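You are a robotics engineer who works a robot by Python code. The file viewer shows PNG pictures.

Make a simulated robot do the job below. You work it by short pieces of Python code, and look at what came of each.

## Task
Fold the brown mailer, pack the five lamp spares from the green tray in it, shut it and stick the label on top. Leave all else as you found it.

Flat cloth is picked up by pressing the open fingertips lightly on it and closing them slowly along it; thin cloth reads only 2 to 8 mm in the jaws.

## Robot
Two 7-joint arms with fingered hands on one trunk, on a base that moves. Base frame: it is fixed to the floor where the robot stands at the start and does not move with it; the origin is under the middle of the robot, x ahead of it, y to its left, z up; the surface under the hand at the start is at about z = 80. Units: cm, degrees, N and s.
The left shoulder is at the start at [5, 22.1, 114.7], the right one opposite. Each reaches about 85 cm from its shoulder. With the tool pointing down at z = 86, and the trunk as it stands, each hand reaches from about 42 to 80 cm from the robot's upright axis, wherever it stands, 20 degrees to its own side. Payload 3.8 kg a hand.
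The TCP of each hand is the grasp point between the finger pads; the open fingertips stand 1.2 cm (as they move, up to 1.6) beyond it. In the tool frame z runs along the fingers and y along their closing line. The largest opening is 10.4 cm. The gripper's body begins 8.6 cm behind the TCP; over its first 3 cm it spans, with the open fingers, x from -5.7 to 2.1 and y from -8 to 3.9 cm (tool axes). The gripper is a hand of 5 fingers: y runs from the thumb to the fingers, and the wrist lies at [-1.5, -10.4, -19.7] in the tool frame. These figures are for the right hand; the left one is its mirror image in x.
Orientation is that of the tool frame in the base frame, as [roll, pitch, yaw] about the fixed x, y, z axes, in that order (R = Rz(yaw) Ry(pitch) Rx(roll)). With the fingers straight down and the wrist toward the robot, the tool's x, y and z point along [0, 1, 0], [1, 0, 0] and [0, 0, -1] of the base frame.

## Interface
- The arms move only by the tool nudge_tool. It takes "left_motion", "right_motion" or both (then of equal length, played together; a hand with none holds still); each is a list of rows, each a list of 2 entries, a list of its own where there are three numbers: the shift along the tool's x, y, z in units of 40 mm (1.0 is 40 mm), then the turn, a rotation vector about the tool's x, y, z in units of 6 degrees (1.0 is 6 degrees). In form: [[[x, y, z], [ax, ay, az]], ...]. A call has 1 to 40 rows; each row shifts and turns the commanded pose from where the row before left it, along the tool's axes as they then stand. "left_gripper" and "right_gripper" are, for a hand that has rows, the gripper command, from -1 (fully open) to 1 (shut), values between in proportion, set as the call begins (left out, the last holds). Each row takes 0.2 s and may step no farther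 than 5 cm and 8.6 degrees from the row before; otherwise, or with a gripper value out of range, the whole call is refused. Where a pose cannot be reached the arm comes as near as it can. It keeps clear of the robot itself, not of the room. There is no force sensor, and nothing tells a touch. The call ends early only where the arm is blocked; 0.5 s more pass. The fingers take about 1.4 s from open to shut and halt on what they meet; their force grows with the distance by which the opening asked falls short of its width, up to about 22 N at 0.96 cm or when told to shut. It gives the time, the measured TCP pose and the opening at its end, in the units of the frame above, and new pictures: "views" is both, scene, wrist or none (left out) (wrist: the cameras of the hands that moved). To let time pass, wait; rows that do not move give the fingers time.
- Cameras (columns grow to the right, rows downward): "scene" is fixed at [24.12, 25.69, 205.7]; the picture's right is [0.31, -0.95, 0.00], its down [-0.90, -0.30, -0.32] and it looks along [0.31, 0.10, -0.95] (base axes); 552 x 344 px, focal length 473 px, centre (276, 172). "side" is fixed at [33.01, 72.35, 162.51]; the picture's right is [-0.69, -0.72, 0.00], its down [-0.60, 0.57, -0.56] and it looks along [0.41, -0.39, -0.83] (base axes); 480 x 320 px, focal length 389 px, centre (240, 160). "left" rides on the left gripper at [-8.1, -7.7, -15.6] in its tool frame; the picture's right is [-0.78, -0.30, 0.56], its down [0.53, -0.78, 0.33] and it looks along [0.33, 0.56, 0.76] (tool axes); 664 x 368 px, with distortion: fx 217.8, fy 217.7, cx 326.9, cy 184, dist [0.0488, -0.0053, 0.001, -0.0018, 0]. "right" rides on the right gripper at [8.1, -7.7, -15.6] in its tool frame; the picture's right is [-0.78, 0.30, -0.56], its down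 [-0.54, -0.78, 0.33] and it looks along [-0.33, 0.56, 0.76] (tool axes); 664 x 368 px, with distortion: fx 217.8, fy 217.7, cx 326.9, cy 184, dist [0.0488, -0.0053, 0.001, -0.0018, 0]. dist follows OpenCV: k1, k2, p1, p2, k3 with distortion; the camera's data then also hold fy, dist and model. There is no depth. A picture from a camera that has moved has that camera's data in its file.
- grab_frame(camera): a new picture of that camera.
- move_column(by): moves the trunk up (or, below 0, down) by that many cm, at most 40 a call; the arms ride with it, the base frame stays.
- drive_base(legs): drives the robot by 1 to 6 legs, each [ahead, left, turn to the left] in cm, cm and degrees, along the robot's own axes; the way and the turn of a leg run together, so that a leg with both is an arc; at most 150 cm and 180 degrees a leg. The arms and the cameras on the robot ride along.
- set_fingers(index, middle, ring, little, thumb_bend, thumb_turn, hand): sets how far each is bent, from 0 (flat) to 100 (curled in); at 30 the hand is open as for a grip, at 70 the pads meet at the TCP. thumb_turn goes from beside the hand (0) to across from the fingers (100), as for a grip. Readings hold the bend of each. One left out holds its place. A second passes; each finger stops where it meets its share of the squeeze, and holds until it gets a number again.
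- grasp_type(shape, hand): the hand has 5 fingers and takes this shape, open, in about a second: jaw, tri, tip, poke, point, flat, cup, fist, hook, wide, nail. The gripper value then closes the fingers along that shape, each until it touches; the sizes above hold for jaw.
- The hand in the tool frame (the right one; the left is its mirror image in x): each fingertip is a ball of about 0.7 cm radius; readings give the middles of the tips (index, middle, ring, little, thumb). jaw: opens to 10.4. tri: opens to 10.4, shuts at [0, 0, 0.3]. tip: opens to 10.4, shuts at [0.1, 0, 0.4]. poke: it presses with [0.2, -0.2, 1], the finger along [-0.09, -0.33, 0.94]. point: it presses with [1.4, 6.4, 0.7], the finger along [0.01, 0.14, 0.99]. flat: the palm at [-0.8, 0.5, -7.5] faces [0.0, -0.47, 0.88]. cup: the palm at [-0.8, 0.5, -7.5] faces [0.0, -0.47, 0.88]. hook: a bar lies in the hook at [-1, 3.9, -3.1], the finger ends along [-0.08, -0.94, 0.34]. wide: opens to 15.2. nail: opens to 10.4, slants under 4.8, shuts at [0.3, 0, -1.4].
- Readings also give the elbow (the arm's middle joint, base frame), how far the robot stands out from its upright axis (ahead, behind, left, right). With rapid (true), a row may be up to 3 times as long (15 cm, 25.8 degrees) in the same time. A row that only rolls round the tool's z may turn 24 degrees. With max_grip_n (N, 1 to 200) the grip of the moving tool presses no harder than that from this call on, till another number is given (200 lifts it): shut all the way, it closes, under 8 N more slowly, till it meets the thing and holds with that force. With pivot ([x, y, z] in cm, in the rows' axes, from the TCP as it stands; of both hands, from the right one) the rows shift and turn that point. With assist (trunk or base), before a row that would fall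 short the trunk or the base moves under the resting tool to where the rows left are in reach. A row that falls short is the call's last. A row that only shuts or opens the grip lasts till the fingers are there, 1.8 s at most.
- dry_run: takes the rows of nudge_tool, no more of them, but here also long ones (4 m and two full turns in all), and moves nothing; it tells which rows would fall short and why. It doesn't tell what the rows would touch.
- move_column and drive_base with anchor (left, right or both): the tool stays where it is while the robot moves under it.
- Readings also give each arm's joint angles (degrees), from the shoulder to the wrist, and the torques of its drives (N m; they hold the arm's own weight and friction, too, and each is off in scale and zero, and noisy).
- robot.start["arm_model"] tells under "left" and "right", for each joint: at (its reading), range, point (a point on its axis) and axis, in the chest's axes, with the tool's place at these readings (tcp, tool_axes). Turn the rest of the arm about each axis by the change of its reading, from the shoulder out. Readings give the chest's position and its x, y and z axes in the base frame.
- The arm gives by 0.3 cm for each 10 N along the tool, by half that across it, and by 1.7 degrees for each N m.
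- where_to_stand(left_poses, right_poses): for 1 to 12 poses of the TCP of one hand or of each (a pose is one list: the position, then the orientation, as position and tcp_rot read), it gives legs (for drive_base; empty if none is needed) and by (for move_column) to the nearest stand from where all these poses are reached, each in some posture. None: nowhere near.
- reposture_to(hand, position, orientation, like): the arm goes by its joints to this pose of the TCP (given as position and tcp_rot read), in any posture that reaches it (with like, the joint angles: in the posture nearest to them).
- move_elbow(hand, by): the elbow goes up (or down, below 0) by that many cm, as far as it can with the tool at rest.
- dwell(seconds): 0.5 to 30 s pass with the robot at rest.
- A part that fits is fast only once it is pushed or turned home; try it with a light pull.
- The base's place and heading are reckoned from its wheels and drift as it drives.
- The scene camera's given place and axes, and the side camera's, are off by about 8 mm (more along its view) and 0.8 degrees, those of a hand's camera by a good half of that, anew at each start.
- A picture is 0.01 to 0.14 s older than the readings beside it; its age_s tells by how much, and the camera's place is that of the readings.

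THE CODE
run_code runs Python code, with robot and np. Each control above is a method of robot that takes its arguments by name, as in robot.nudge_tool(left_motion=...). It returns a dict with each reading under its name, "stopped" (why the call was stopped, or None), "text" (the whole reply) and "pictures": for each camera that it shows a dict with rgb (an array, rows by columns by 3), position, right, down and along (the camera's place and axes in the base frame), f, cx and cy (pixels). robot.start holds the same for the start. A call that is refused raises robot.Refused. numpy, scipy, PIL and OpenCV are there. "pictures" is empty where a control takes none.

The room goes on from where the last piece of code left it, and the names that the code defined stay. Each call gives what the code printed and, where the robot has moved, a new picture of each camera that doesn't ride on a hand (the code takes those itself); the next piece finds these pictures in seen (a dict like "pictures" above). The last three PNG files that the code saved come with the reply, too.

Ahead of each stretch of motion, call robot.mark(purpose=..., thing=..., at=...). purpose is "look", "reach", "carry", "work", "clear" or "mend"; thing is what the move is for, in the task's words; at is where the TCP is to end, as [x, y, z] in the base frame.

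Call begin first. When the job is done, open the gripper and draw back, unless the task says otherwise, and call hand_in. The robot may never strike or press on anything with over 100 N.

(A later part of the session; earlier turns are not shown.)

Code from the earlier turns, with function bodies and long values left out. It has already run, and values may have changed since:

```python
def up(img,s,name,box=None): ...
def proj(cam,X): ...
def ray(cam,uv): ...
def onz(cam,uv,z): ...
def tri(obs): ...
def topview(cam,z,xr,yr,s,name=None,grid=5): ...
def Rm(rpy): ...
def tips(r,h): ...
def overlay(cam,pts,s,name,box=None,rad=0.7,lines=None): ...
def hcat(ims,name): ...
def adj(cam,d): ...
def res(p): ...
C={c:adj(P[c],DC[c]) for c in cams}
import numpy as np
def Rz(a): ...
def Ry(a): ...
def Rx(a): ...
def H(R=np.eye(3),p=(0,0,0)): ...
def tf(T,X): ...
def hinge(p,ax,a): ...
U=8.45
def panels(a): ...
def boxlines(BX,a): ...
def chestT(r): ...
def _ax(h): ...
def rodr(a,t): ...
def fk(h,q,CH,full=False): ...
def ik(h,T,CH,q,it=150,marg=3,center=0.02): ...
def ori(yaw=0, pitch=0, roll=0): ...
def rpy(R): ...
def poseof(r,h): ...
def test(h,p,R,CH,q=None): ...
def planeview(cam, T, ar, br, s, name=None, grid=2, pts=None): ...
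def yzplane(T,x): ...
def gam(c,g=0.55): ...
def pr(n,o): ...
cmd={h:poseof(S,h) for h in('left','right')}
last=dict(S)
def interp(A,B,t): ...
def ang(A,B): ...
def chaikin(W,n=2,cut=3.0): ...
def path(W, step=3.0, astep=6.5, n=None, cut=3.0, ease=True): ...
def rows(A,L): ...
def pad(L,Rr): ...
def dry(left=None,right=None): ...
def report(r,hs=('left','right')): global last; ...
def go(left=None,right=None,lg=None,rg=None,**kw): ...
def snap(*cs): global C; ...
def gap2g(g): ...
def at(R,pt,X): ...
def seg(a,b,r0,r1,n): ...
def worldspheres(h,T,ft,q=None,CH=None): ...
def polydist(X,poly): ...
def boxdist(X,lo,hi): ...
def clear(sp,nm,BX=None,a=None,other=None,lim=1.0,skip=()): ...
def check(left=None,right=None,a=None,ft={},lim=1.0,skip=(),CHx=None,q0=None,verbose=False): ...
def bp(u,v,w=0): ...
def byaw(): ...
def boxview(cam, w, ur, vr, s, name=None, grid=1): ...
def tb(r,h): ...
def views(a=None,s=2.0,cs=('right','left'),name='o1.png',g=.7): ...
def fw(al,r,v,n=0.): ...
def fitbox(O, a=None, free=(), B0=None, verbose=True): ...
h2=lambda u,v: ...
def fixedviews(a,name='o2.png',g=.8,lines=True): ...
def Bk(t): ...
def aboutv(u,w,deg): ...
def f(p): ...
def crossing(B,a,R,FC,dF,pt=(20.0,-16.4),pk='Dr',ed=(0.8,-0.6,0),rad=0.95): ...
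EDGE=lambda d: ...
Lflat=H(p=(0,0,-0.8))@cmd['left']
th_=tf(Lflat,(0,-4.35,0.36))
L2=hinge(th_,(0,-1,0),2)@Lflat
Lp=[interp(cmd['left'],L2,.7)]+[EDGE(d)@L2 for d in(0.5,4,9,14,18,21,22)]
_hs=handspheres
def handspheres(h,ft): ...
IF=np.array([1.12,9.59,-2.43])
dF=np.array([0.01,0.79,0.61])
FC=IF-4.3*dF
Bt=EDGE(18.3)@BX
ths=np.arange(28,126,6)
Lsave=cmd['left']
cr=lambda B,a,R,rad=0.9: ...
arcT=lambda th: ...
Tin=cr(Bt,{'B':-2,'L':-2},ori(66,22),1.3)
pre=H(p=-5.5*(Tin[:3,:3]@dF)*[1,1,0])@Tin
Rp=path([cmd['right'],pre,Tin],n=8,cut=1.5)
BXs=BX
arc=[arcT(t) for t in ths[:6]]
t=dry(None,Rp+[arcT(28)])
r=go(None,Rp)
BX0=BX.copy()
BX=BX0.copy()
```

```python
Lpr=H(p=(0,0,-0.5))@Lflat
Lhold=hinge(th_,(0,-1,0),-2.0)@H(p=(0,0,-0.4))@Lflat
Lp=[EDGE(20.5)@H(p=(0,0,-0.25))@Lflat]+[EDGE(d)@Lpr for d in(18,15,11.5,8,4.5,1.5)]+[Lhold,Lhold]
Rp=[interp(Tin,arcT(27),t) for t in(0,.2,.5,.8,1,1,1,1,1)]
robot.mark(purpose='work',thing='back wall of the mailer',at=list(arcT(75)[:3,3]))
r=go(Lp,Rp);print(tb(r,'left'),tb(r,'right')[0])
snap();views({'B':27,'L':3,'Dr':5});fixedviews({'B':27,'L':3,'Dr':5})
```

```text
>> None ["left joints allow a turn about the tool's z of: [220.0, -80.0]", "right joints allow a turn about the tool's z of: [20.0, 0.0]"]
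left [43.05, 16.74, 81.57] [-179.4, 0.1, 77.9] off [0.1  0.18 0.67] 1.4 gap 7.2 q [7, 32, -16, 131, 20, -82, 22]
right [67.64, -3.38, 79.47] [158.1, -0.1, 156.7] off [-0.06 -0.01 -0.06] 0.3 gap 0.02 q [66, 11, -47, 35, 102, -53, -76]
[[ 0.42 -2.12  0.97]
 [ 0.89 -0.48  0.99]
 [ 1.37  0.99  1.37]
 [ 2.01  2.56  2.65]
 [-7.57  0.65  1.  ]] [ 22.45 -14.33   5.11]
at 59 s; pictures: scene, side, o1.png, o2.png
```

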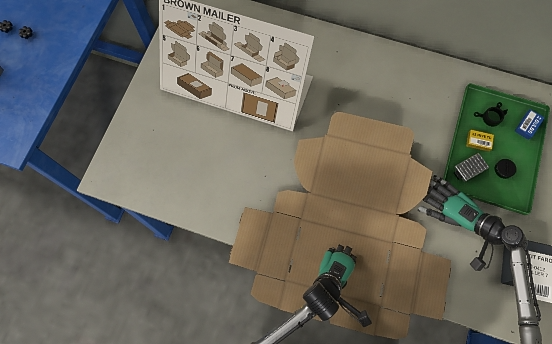

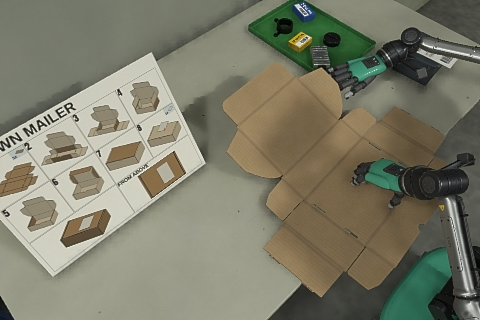

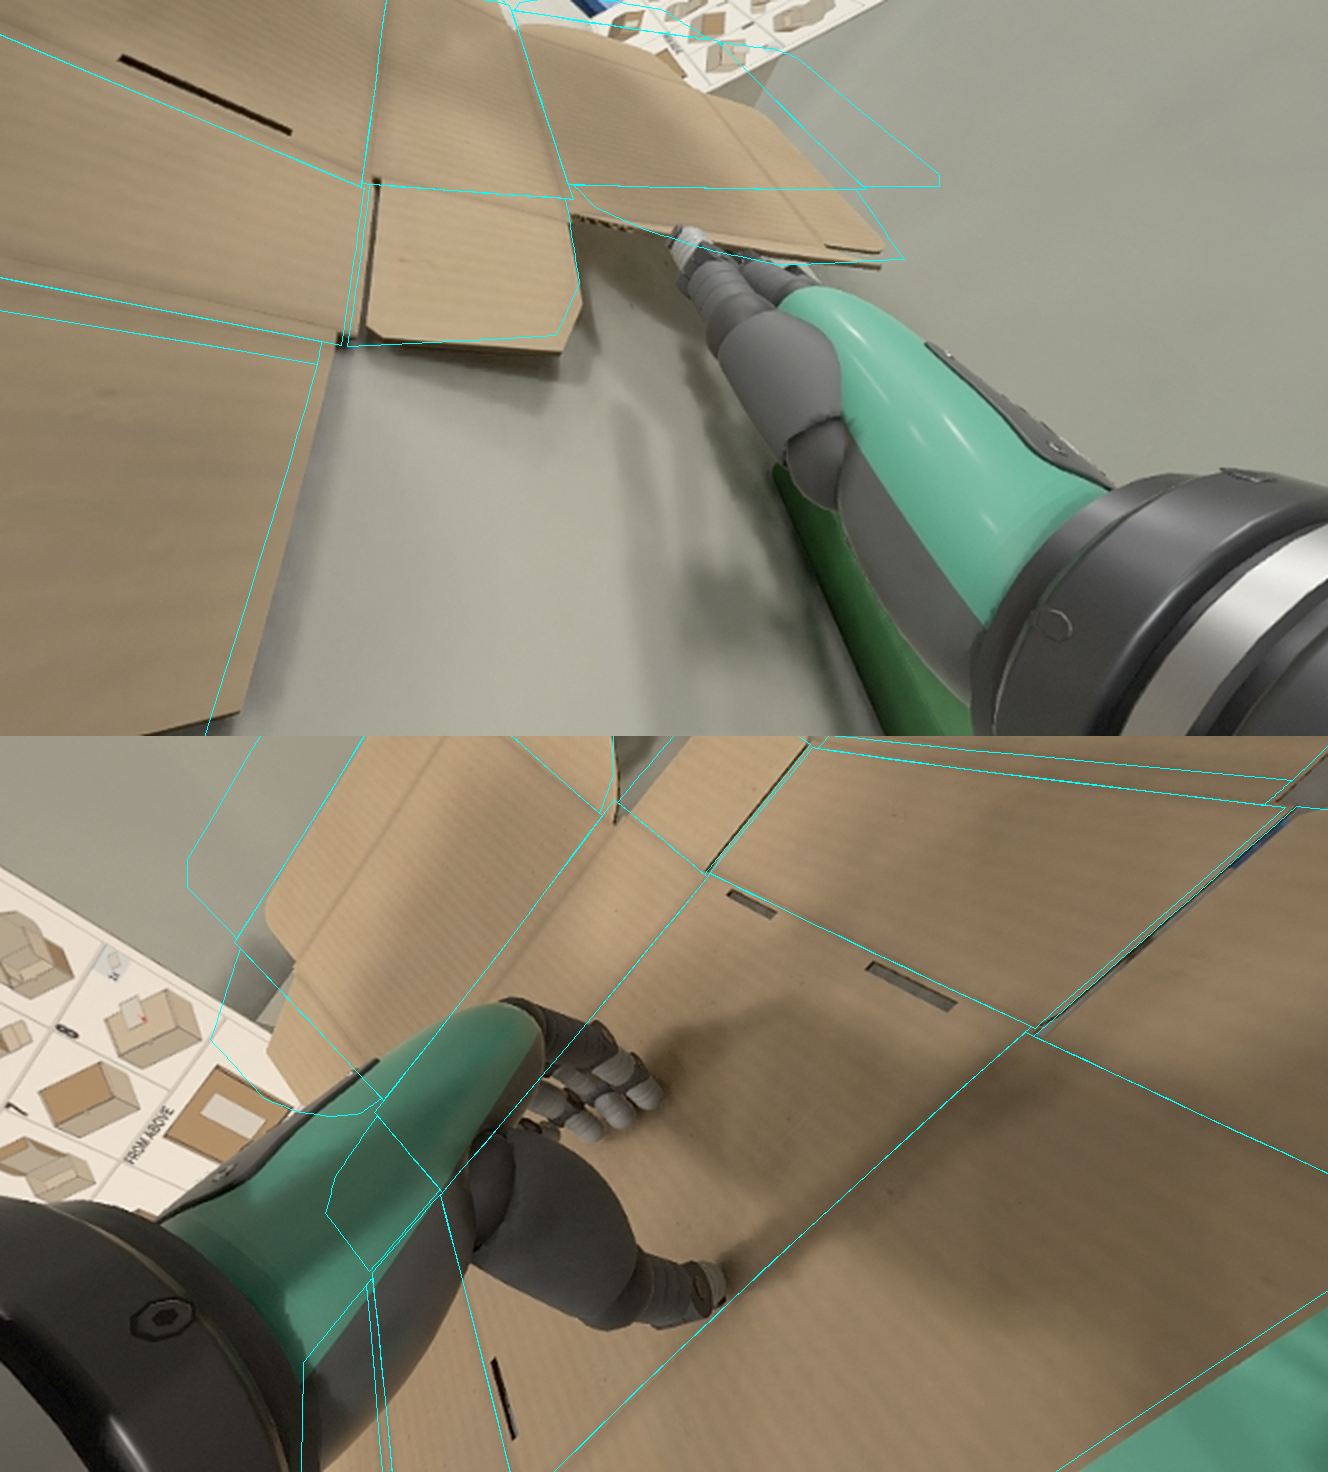

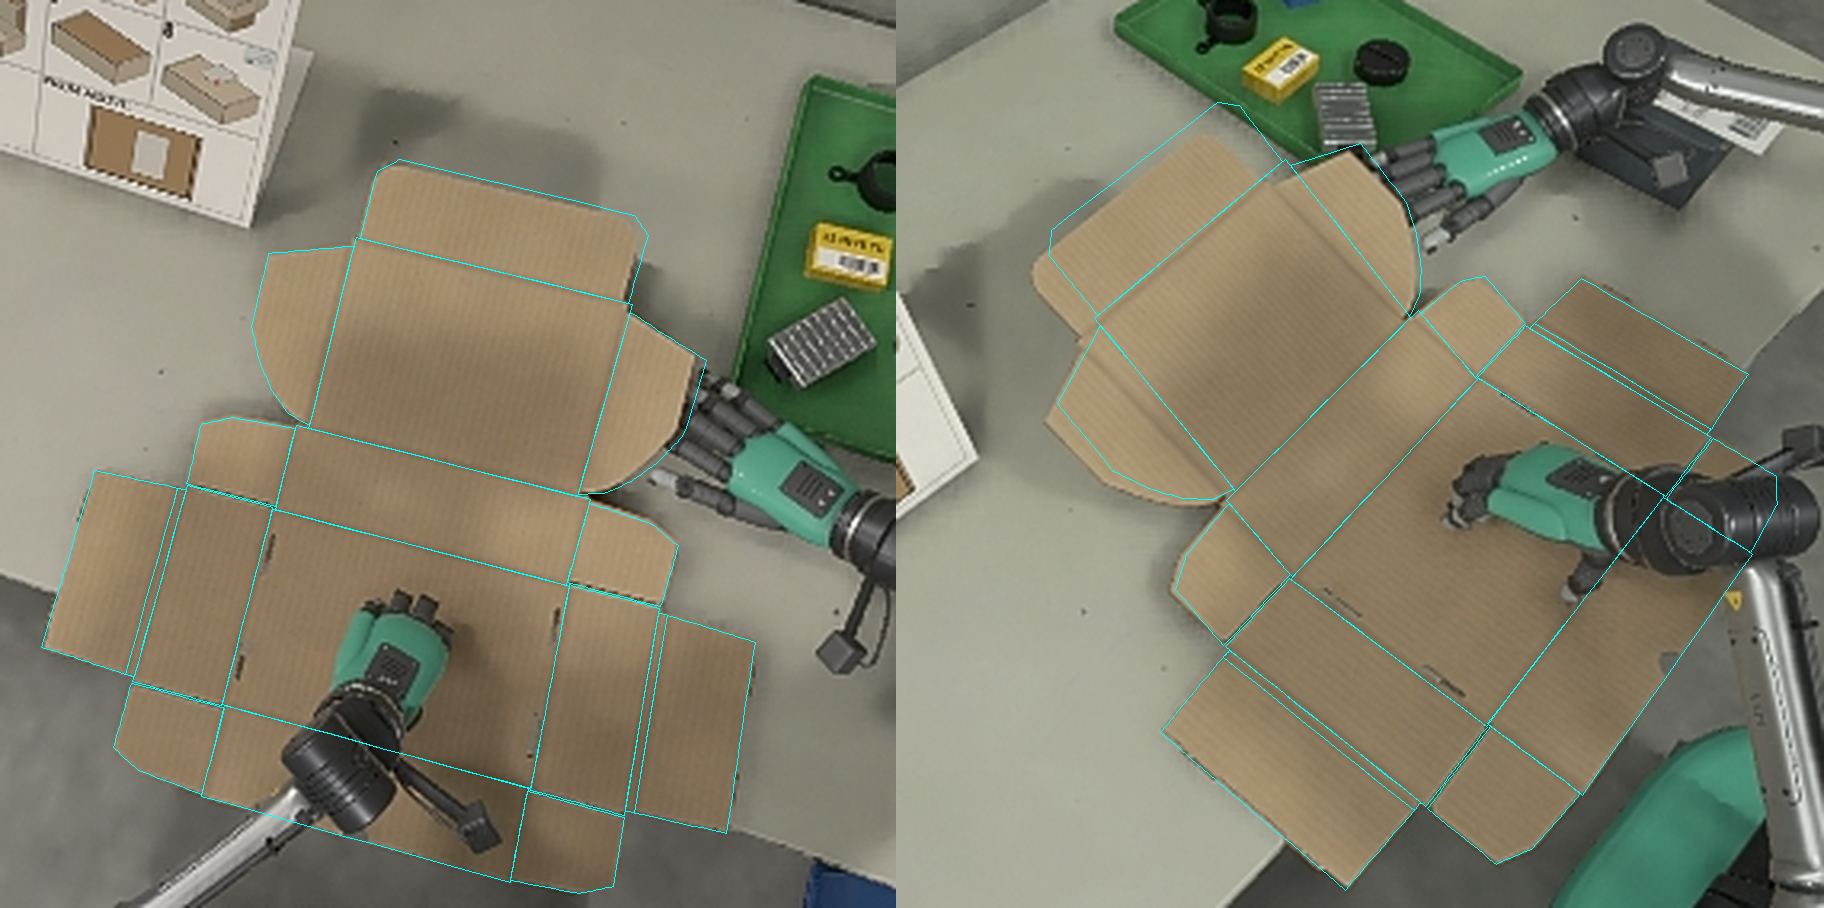

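```python
sv=lambda u,v:((u-896)/3.2+180,v/3.2+20)
sc2=lambda u,v:(u/3.2+215,v/3.2+60)
O=[('right',h2(291,133),'base',6.22,-12.2),('right',h2(120,58),'base',2.7,-12.2),('right',h2(240,713),'Ir',7.8,-28.35),('right',h2(560,352),'Br',14.05,-20.4),('right',h2(881,268),'Dr',29.6,-18.15),('right',h2(826,245),'L',32.55,-11.45),
('left',h2(729,157),'base',6.22,-12.2),('left',h2(775,178),'base',2.7,-12.2),('left',h2(869,230),'base',-2.7,-12.2),('left',h2(954,270),'base',-6.22,-12.2),('left',h2(615,86),'B',16,-11.5),
('side',sv(1046,420),'Dl',29.6,18.15),('side',sv(1348,152),'Dr',29.6,-18.15),('side',sv(1276,183),'L',32.55,-11.45),('side',sv(1345,886),'Il',-7.8,28.35)]
Bf,af=fitbox(O,{'B':22,'L':0,'Dr':20},('B','L','Dr'))
```

```text
fit [46.48 17.36  3.58 18.39  3.04 23.5 ] ('B', 'L', 'Dr') res cm [-0.28  0.33 -0.42  0.22 -0.38  0.49 -0.15  0.04  0.18  0.09  0.21 -0.08
 -0.1   0.04 -0.13  0.14 -0.19 -0.12 -0.23 -0.07 -0.33  0.34 -0.06 -0.17
 -0.08 -0.11 -0.94 -0.26  0.17  0.24]
at 59 s; pictures: none, as the robot has not moved
```

```python
BX=H(Rz(3.5),(46.5,17.37,80.2))
def backT(th,r=14.3,v=-12.0,L=3,yaw=None,pitch=None):
    T=BX@panels({'B':th,'L':L})['L'][0];X=tf(T,(U+r,v,-0.7))
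    return at(ori(np.interp(th,[20,45,80,120],[67,76,87,84]) if yaw is None else yaw,np.interp(th,[20,70,120],[22,22,17]) if pitch is None else pitch),IF,X)
ths=np.array([21,24,30,38,46,54,62,70,78,86,92,95]);vs=np.interp(ths,[18,30],[-14.2,-12.0])
Rp=[backT(t,v=v_) for t,v_ in zip(ths,vs)]
print(np.round(tf(np.linalg.inv(BX),tf(cmd['right'],IF)),1),np.round([tf(np.linalg.inv(BX),tf(T,IF)) for T in Rp[:4]],1))
check(None,Rp,a=lambda i:{'B':ths[i],'L':3,'Dr':24},skip=('base','table'));t=dry(None,Rp);print(t)
```

```text
[ 22.5 -14.4   5.2] [[ 21.9 -13.6   4.8]
 [ 21.7 -13.1   5.5]
 [ 21.  -12.    6.9]
 [ 20.  -12.    8.5]]
rows 12 ik err {'left': np.float64(0.0), 'right': np.float64(0.0)} end q {'left': [8, 34, -18, 130, 22, -81, 24], 'right': [59, 30, -48, 79, 99, -67, -58]}
  r Dr/thumb -0.75@11; r Dr/index -0.27@2; r Dr/thumb_tip -0.23@1; r Dr/index_tip 0.02@6; l F/thumb_tip 0.06@0; r L/index_tip 0.06@5; l F/thumb 0.67@0; r L/index 0.83@2; r Dr/middle 0.97@2
every row is in reach
right fingertips at the last pose, as now bent (base frame): [[54.6, 6.0, 94.4], [57.0, 6.8, 94.5], [59.1, 5.7, 94.6], [61.1, 3.2, 95.0], [51.4, 1.7, 95.4]]
at 59 s; pictures: scene, side
```

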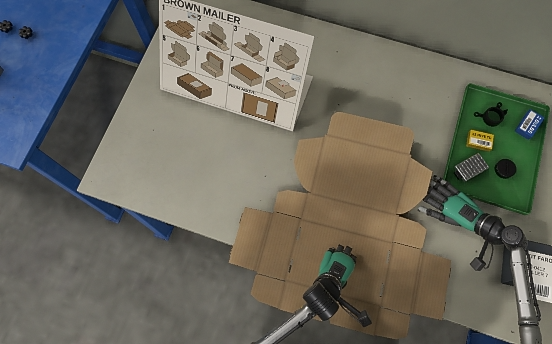

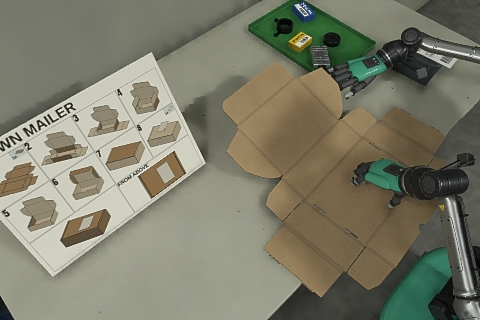

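```python
def backT(th,r=14.3,v=-12.0,L=3,yaw=None,pitch=None):
    T=BX@panels({'B':th,'L':L})['L'][0];X=tf(T,(U+r,v,-0.72+max(0,-v-11.45)*0.42))
    return at(ori(np.interp(th,[20,45,80,120],[67,75,78,76]) if yaw is None else yaw,np.interp(th,[20,70,120],[22,22,17]) if pitch is None else pitch),IF,X)
ths=np.array([20,25,32,40,48,56,64,72,80,88,94,98,100]);vs=np.interp(ths,[22,44],[-14.3,-12.2])
Rp=[backT(t,v=v_) for t,v_ in zip(ths,vs)]
check(None,Rp,a=lambda i:{'B':ths[i],'L':3,'Dr':22},skip=('base','table'));t=dry(None,Rp);assert 'every row' in t
r=go(None,Rp);print(tb(r,'left')[:2],tb(r,'right')[0])
snap();views({'B':100,'L':3,'Dr':20});fixedviews({'B':100,'L':3,'Dr':20})
```

```text
rows 13 ik err {'left': np.float64(0.0), 'right': np.float64(0.0)} end q {'left': [9, 34, -18, 130, 22, -81, 24], 'right': [54, 38, -49, 94, 93, -57, -44]}
  r Dr/index -0.58@3; r Dr/index_tip -0.19@10; r L/index_tip 0.04@5; l F/thumb_tip 0.06@0; r Dr/thumb 0.45@12; r Dr/middle 0.46@0; r Dr/thumb_tip 0.62@3; l F/thumb 0.67@0; r Dr/middle_tip 0.78@0
>> None ["right joints allow a turn about the tool's z of: [190.0, -140.0]"]
left [42.96, 16.91, 81.55] [-179.4, -0.1, 78.3] off [0.01 0.35 0.65] 1.5 gap 6.84 q [7, 32, -16, 131, 20, -82, 22]
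right [52.34, -2.67, 88.84] [160.8, -0.2, 166.6] off [-0.14  0.09 -0.04] 0.5 gap 0.02 q [57, 39, -52, 95, 95, -54, -43]
[[ 0.31 -1.88  0.95]
 [ 0.79 -0.26  0.92]] [  5.87 -12.07  14.28]
at 62 s; pictures: scene, side, o1.png, o2.png
```

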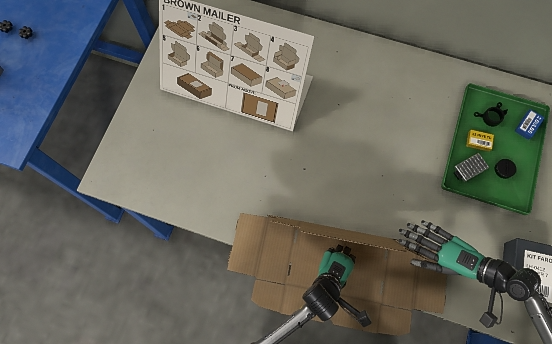

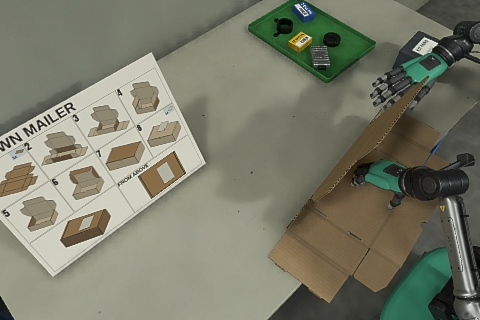

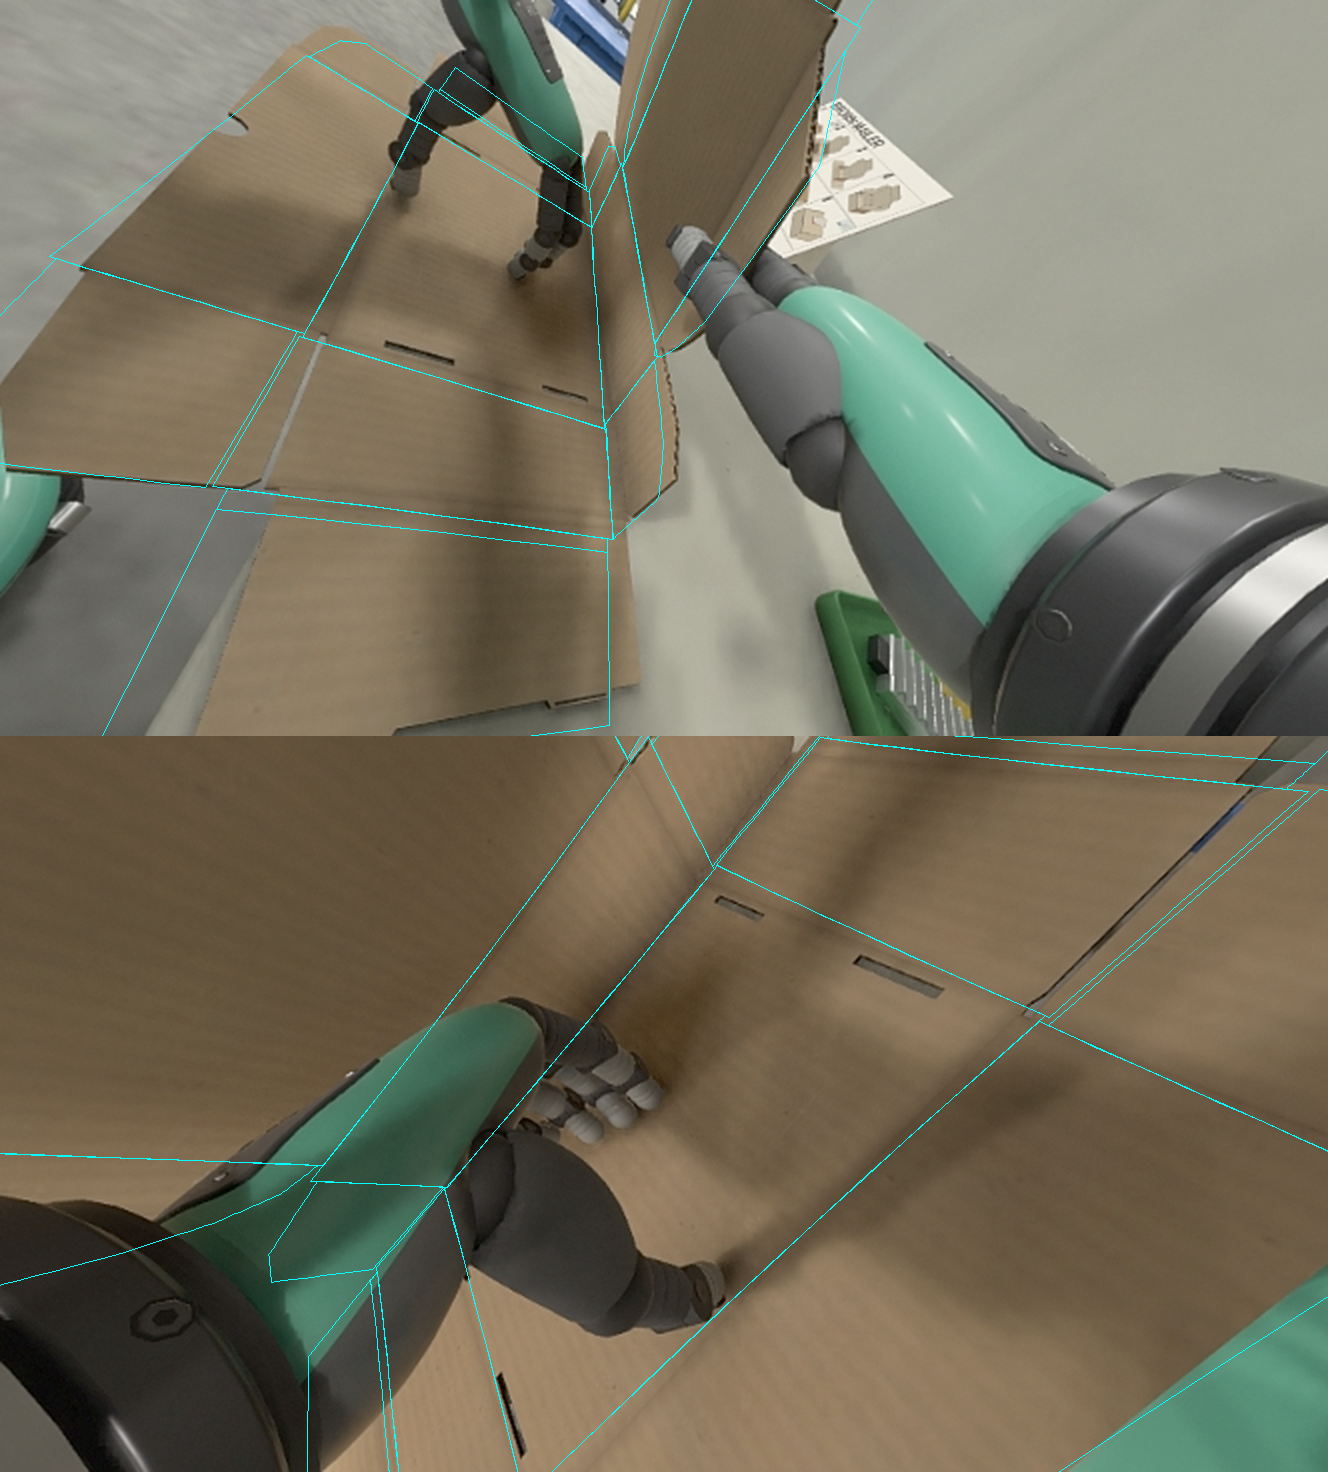

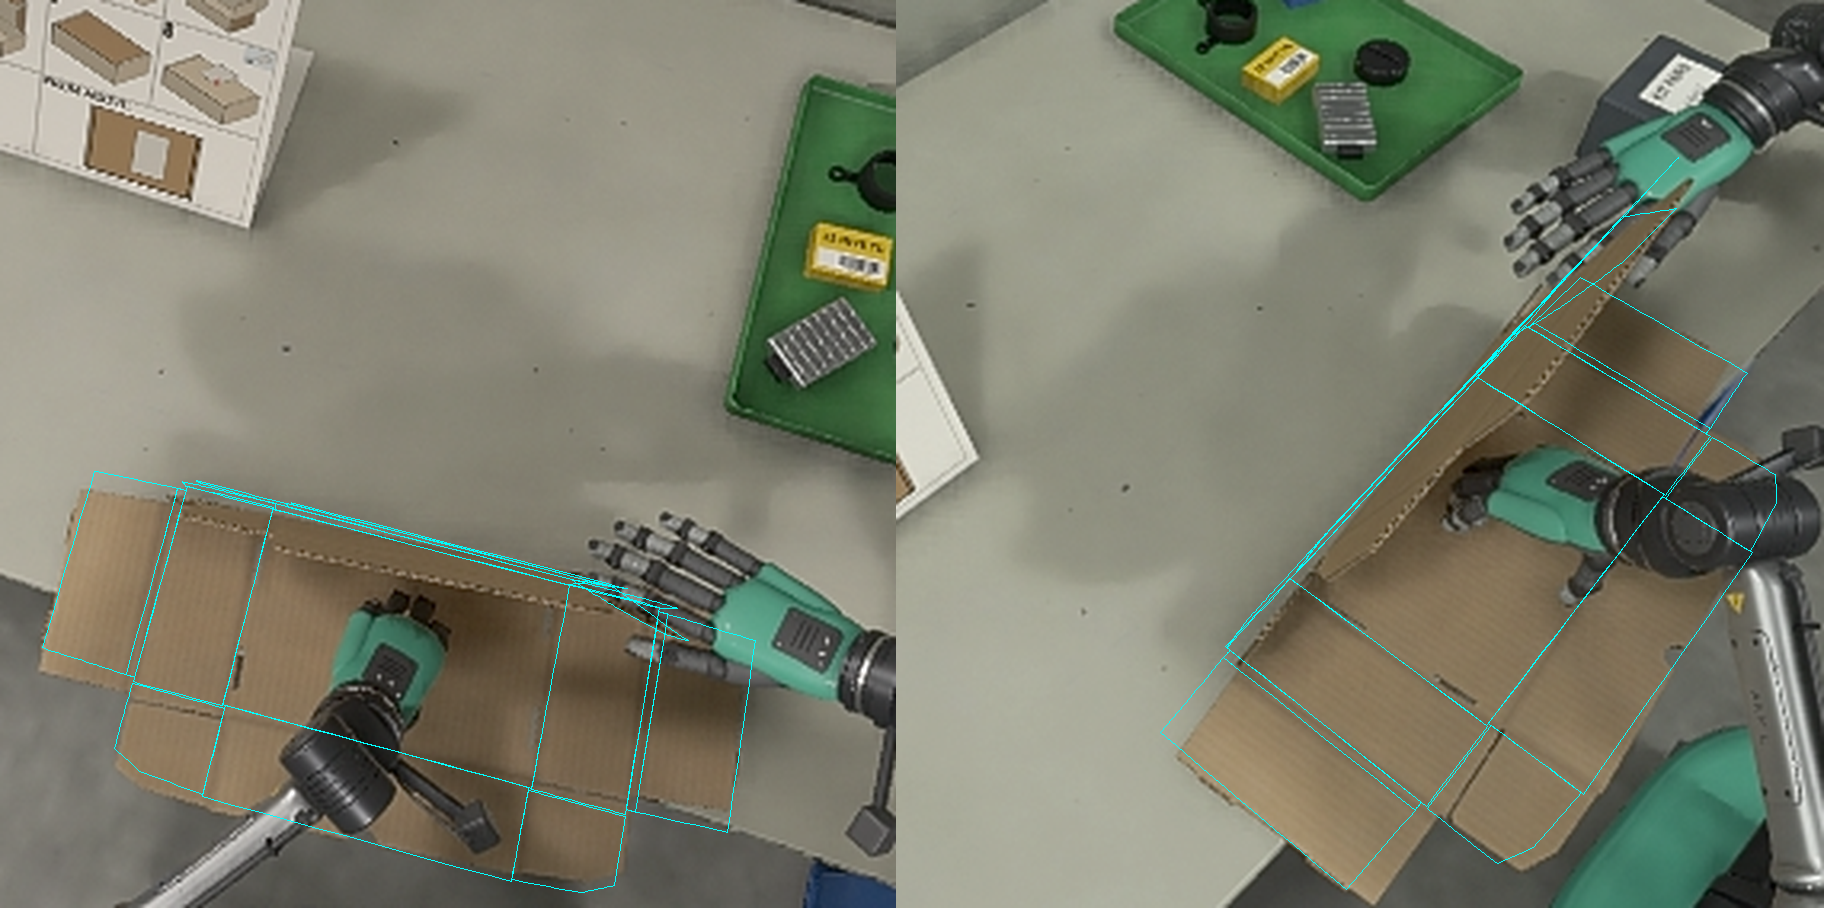

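```python
overlay(gam(C['right'],.7),[],2.4,'o1.png');overlay(gam(C['left'],.7),[],2.4,'o3.png');fixedviews({},lines=False)
```

```text
at 62 s; pictures: o1.png, o3.png, o2.png
```

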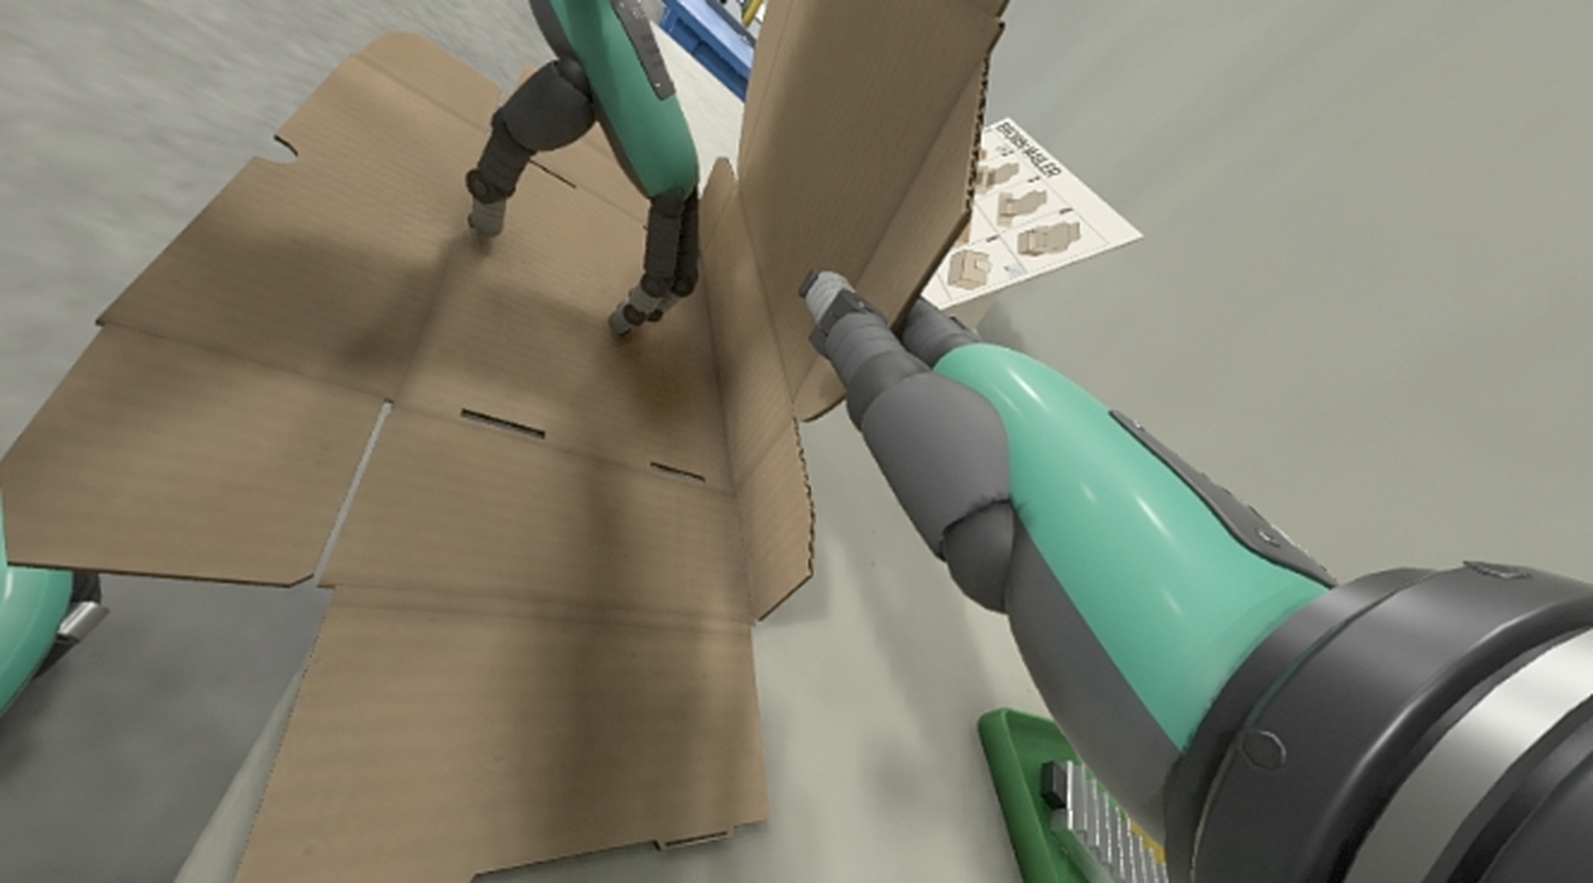

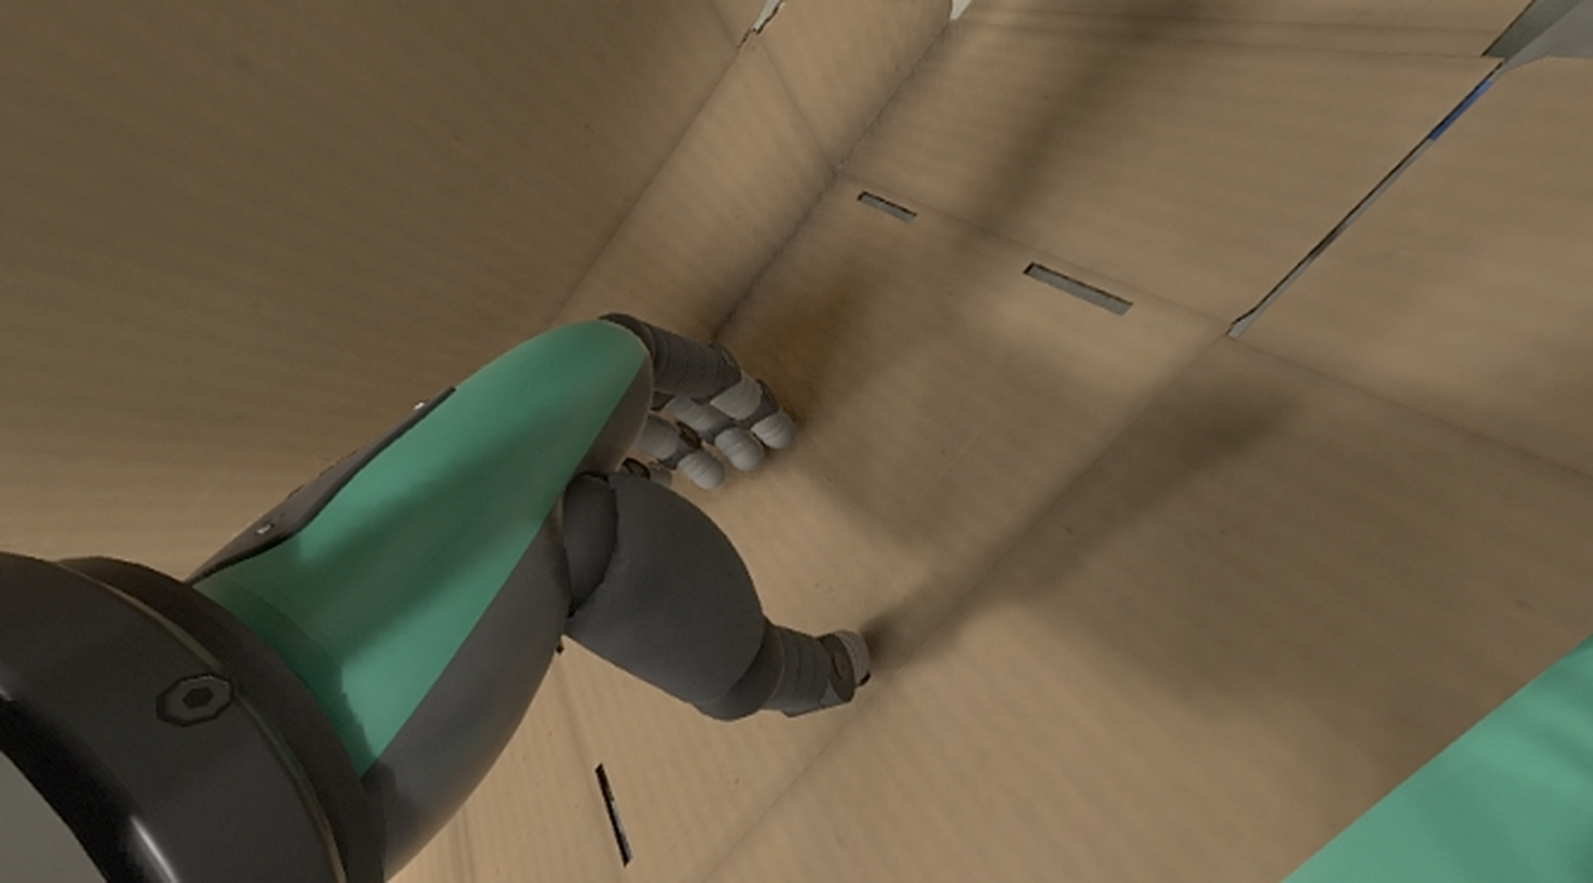

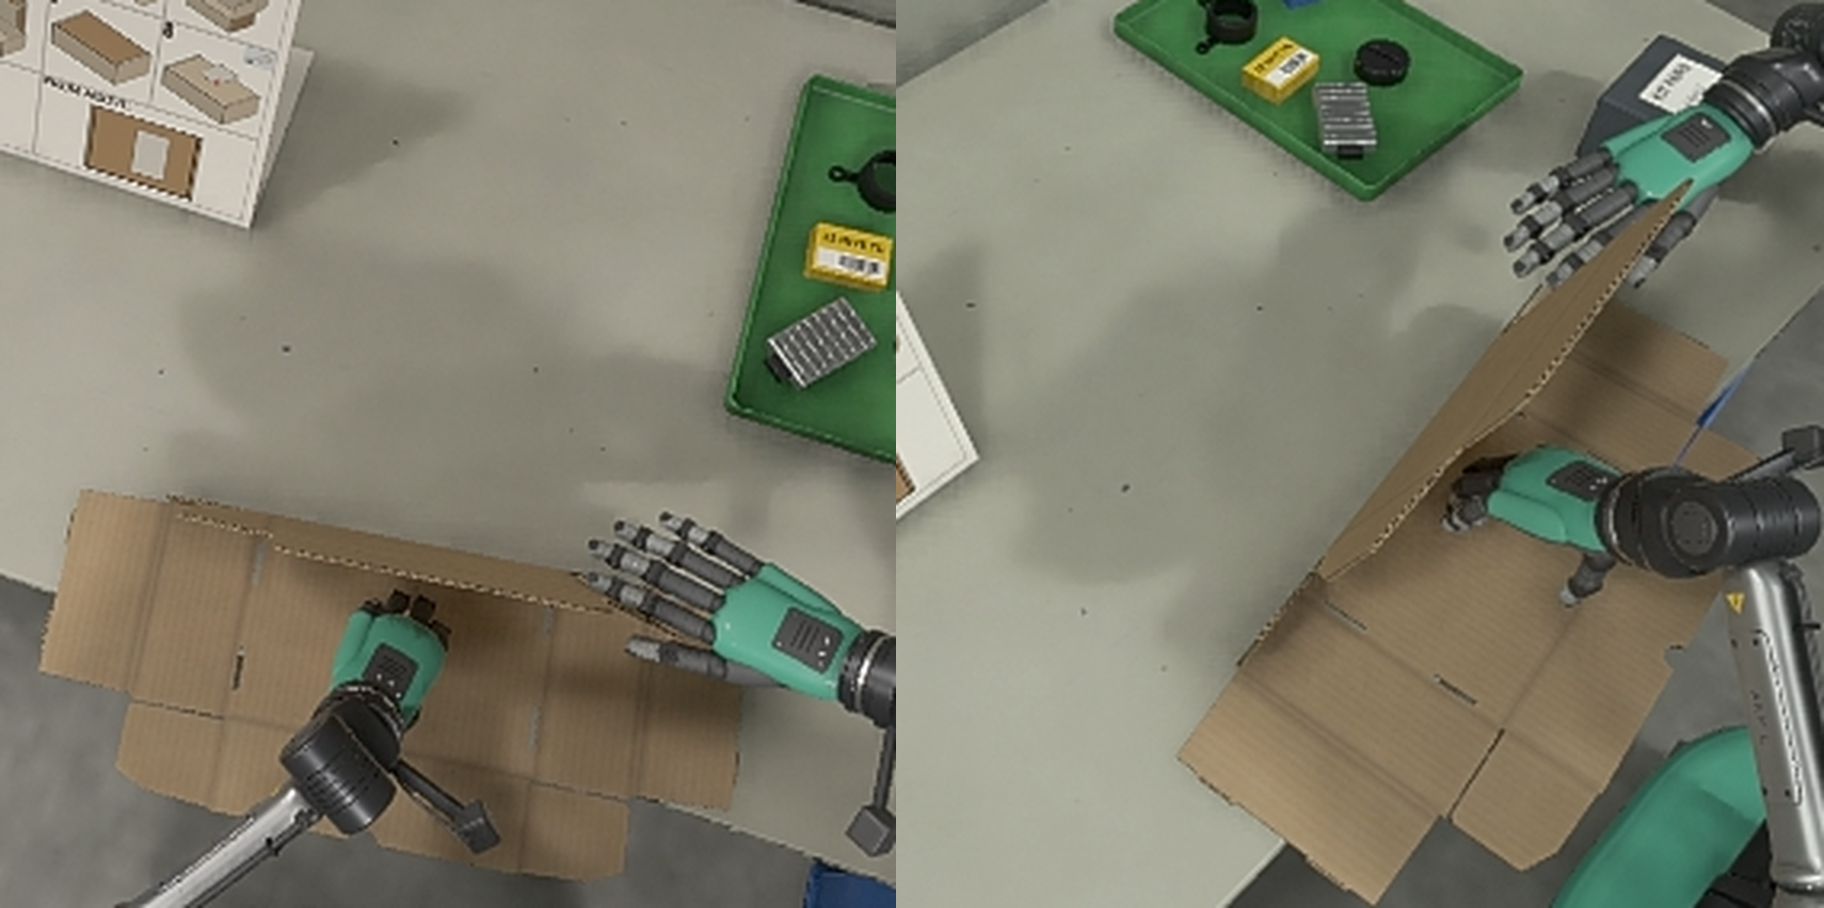

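```python
h24=lambda u,v:(u/2.4,v/2.4)
O=[('right',h24(703,480),'base',6.22,-12.2),('right',h24(651,463),'base',2.7,-12.2),('right',h24(544,435),'base',-2.7,-12.2),('right',h24(462,412),'base',-6.22,-12.2),('right',h24(767,821),'Ir',7.8,-28.35),
('right',h24(811,575),'Br',14.05,-20.4),('right',h24(795,405),'B',16,-11.8),('right',h24(1002,22),'L',32.55,-11.45),('right',h24(987,57),'Dr',29.6,-18.15),('right',h24(968,218),'Dr',23.3,-18.15),('right',h24(98,322),'F',-15.85,-12.5),
('left',h24(860,195),'base',6.22,-12.2),('left',h24(913,218),'base',2.7,-12.2),('left',h24(1028,268),'base',-2.7,-12.2),('left',h24(1128,309),'base',-6.22,-12.2),('left',h24(742,45),'B',16,-11.5),
('side',sv(1177,757),'Il',7.8,28.35),('side',sv(1376,904),'Il',-7.8,28.35),('scene',sc2(178,515),'Dl',29.6,18.15),('scene',sc2(271,536),'L',32.55,11.45)]
BX,A=fitbox(O,{'B':97,'L':6,'Dr':15},('B','L','Dr'))
views(A);fixedviews(A)
```

```text
fit [ 46.14  17.97   7.46 104.    -1.56  26.74] ('B', 'L', 'Dr') res cm [-0.2   0.12 -0.41  0.2  -0.3   0.15 -0.47  0.12 -0.11  0.12 -0.61  0.04
 -0.72 -0.11  0.54  0.26 -0.83  3.16 -4.64  4.8  -0.58  0.07 -0.15  0.12
 -0.04  0.13 -0.1   0.02 -0.02  0.04 -0.1   0.64 -0.03  0.56 -0.02  0.64
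 -0.03 -0.73 -0.07 -1.  ]
at 62 s; pictures: o1.png, o2.png
```

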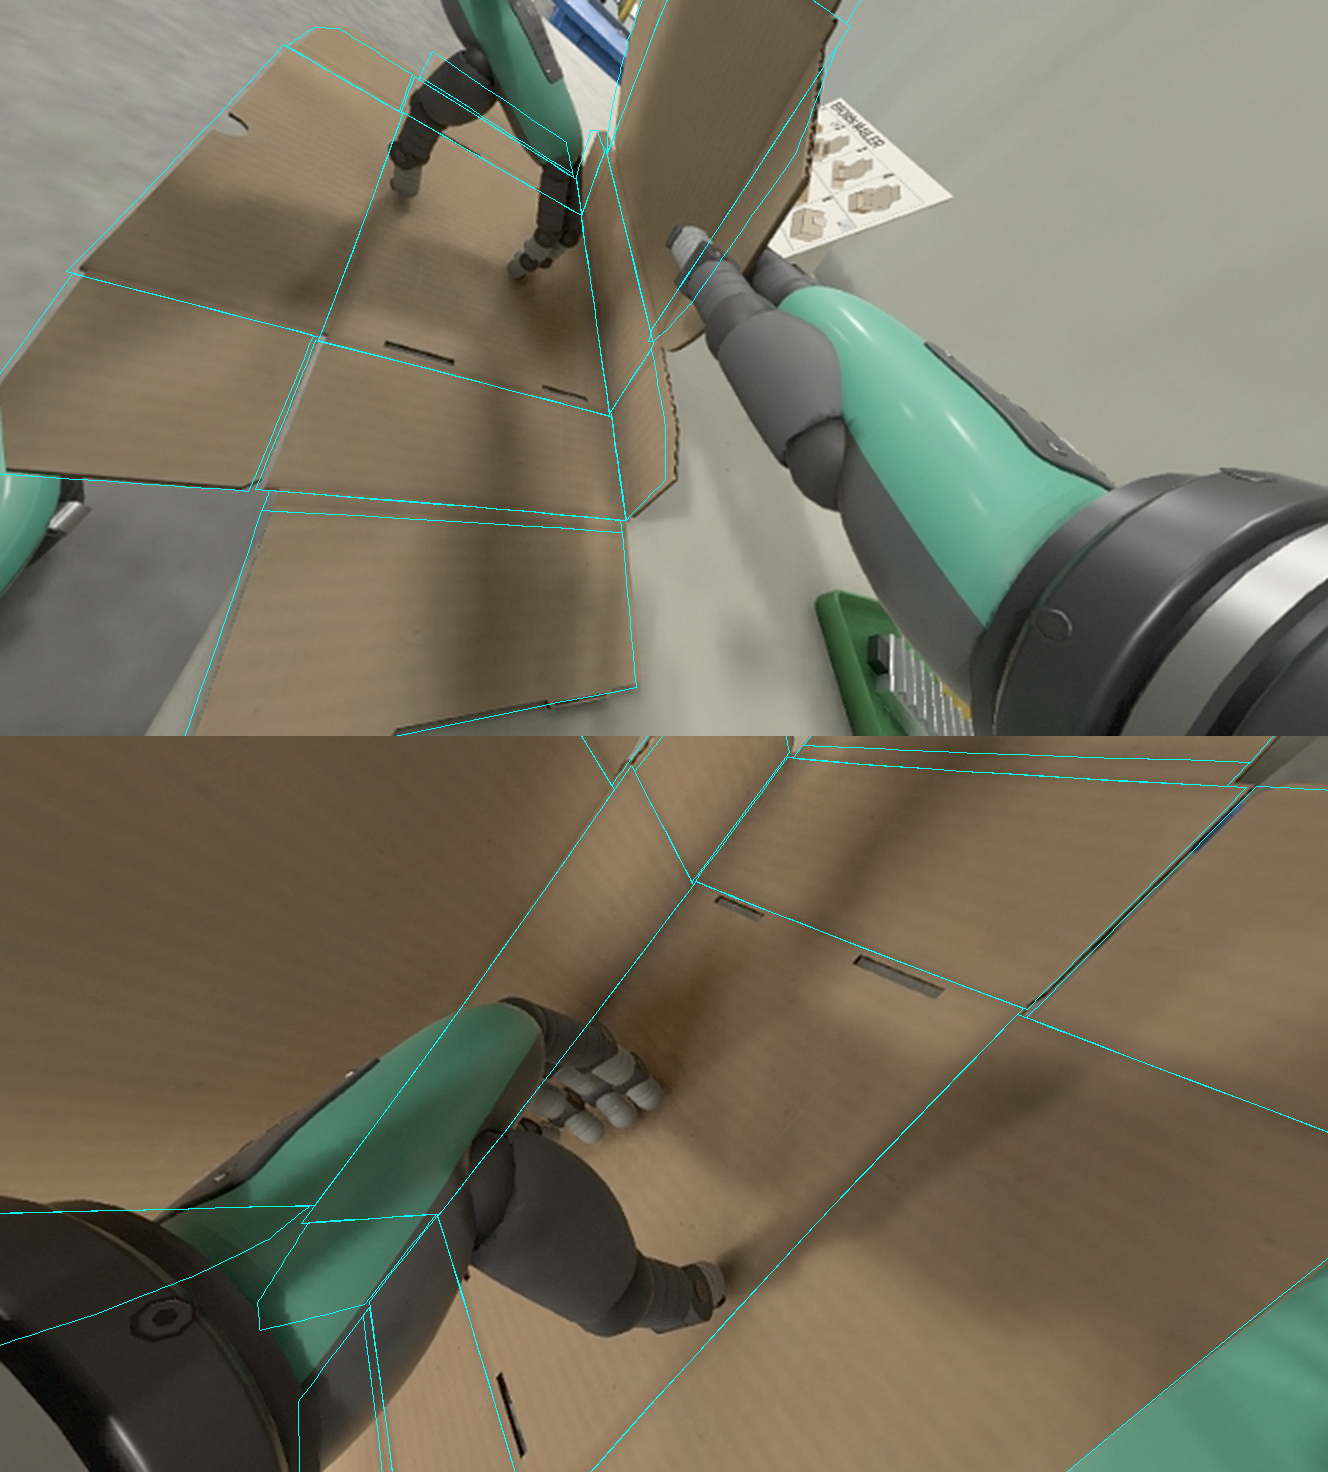

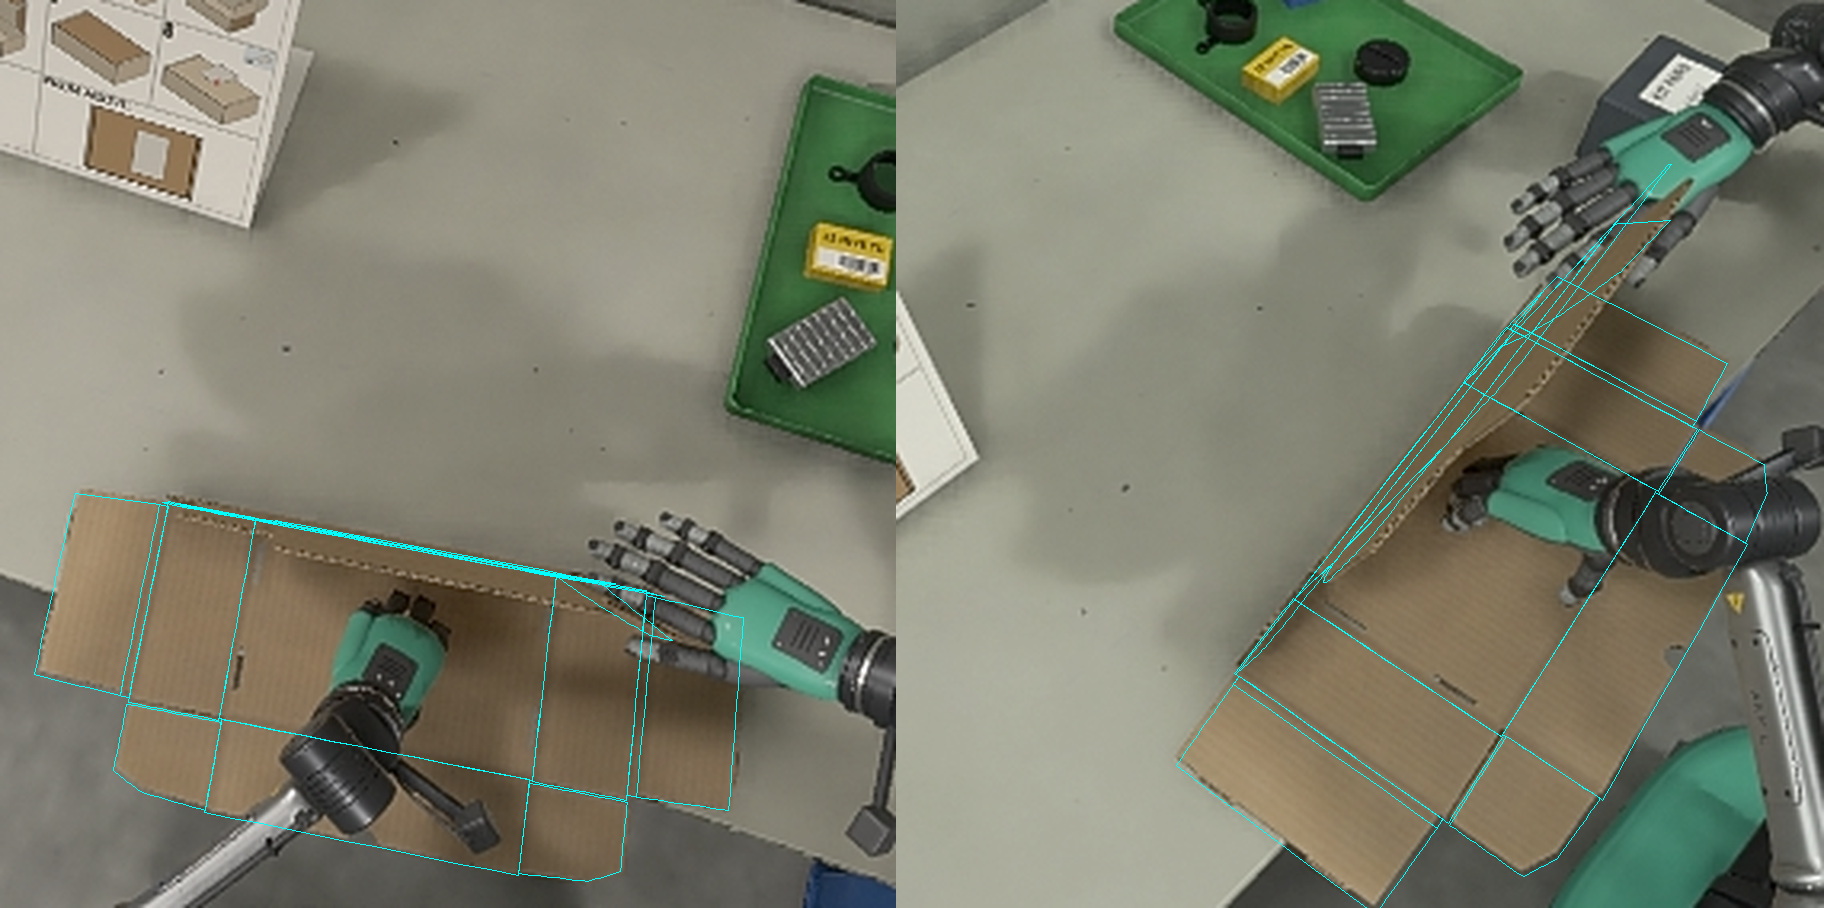

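```python
O[8]=('right',h24(968,218),'Dr',29.6,-18.15);del O[9]
BX,A=fitbox(O,{'B':97,'L':6,'Dr':15},('B','L','Dr'))
views(A);fixedviews(A);print(tb(last,'right')[0],tb(last,'left'))
```

```text
fit [ 46.39  17.89   7.31 100.34   7.85  15.59] ('B', 'L', 'Dr') res cm [-0.01  0.27 -0.22  0.35 -0.09  0.29 -0.25  0.26  0.04  0.27 -0.14  0.19
 -0.12  0.14 -0.2  -0.05  0.06 -0.14 -0.26  0.2  -0.19 -0.04 -0.1  -0.02
 -0.2  -0.14 -0.15 -0.11 -0.43  0.35 -0.21  0.27 -0.25  0.37 -0.02 -0.12
 -0.12 -0.08]
[  5.09 -12.97  14.28] [[ 0.22 -2.43  0.95]
 [ 0.81 -0.85  0.92]
 [ 1.36  0.61  1.36]
 [ 2.1   2.14  2.64]
 [-7.63  0.83  1.17]]
at 62 s; pictures: o1.png, o2.png
```

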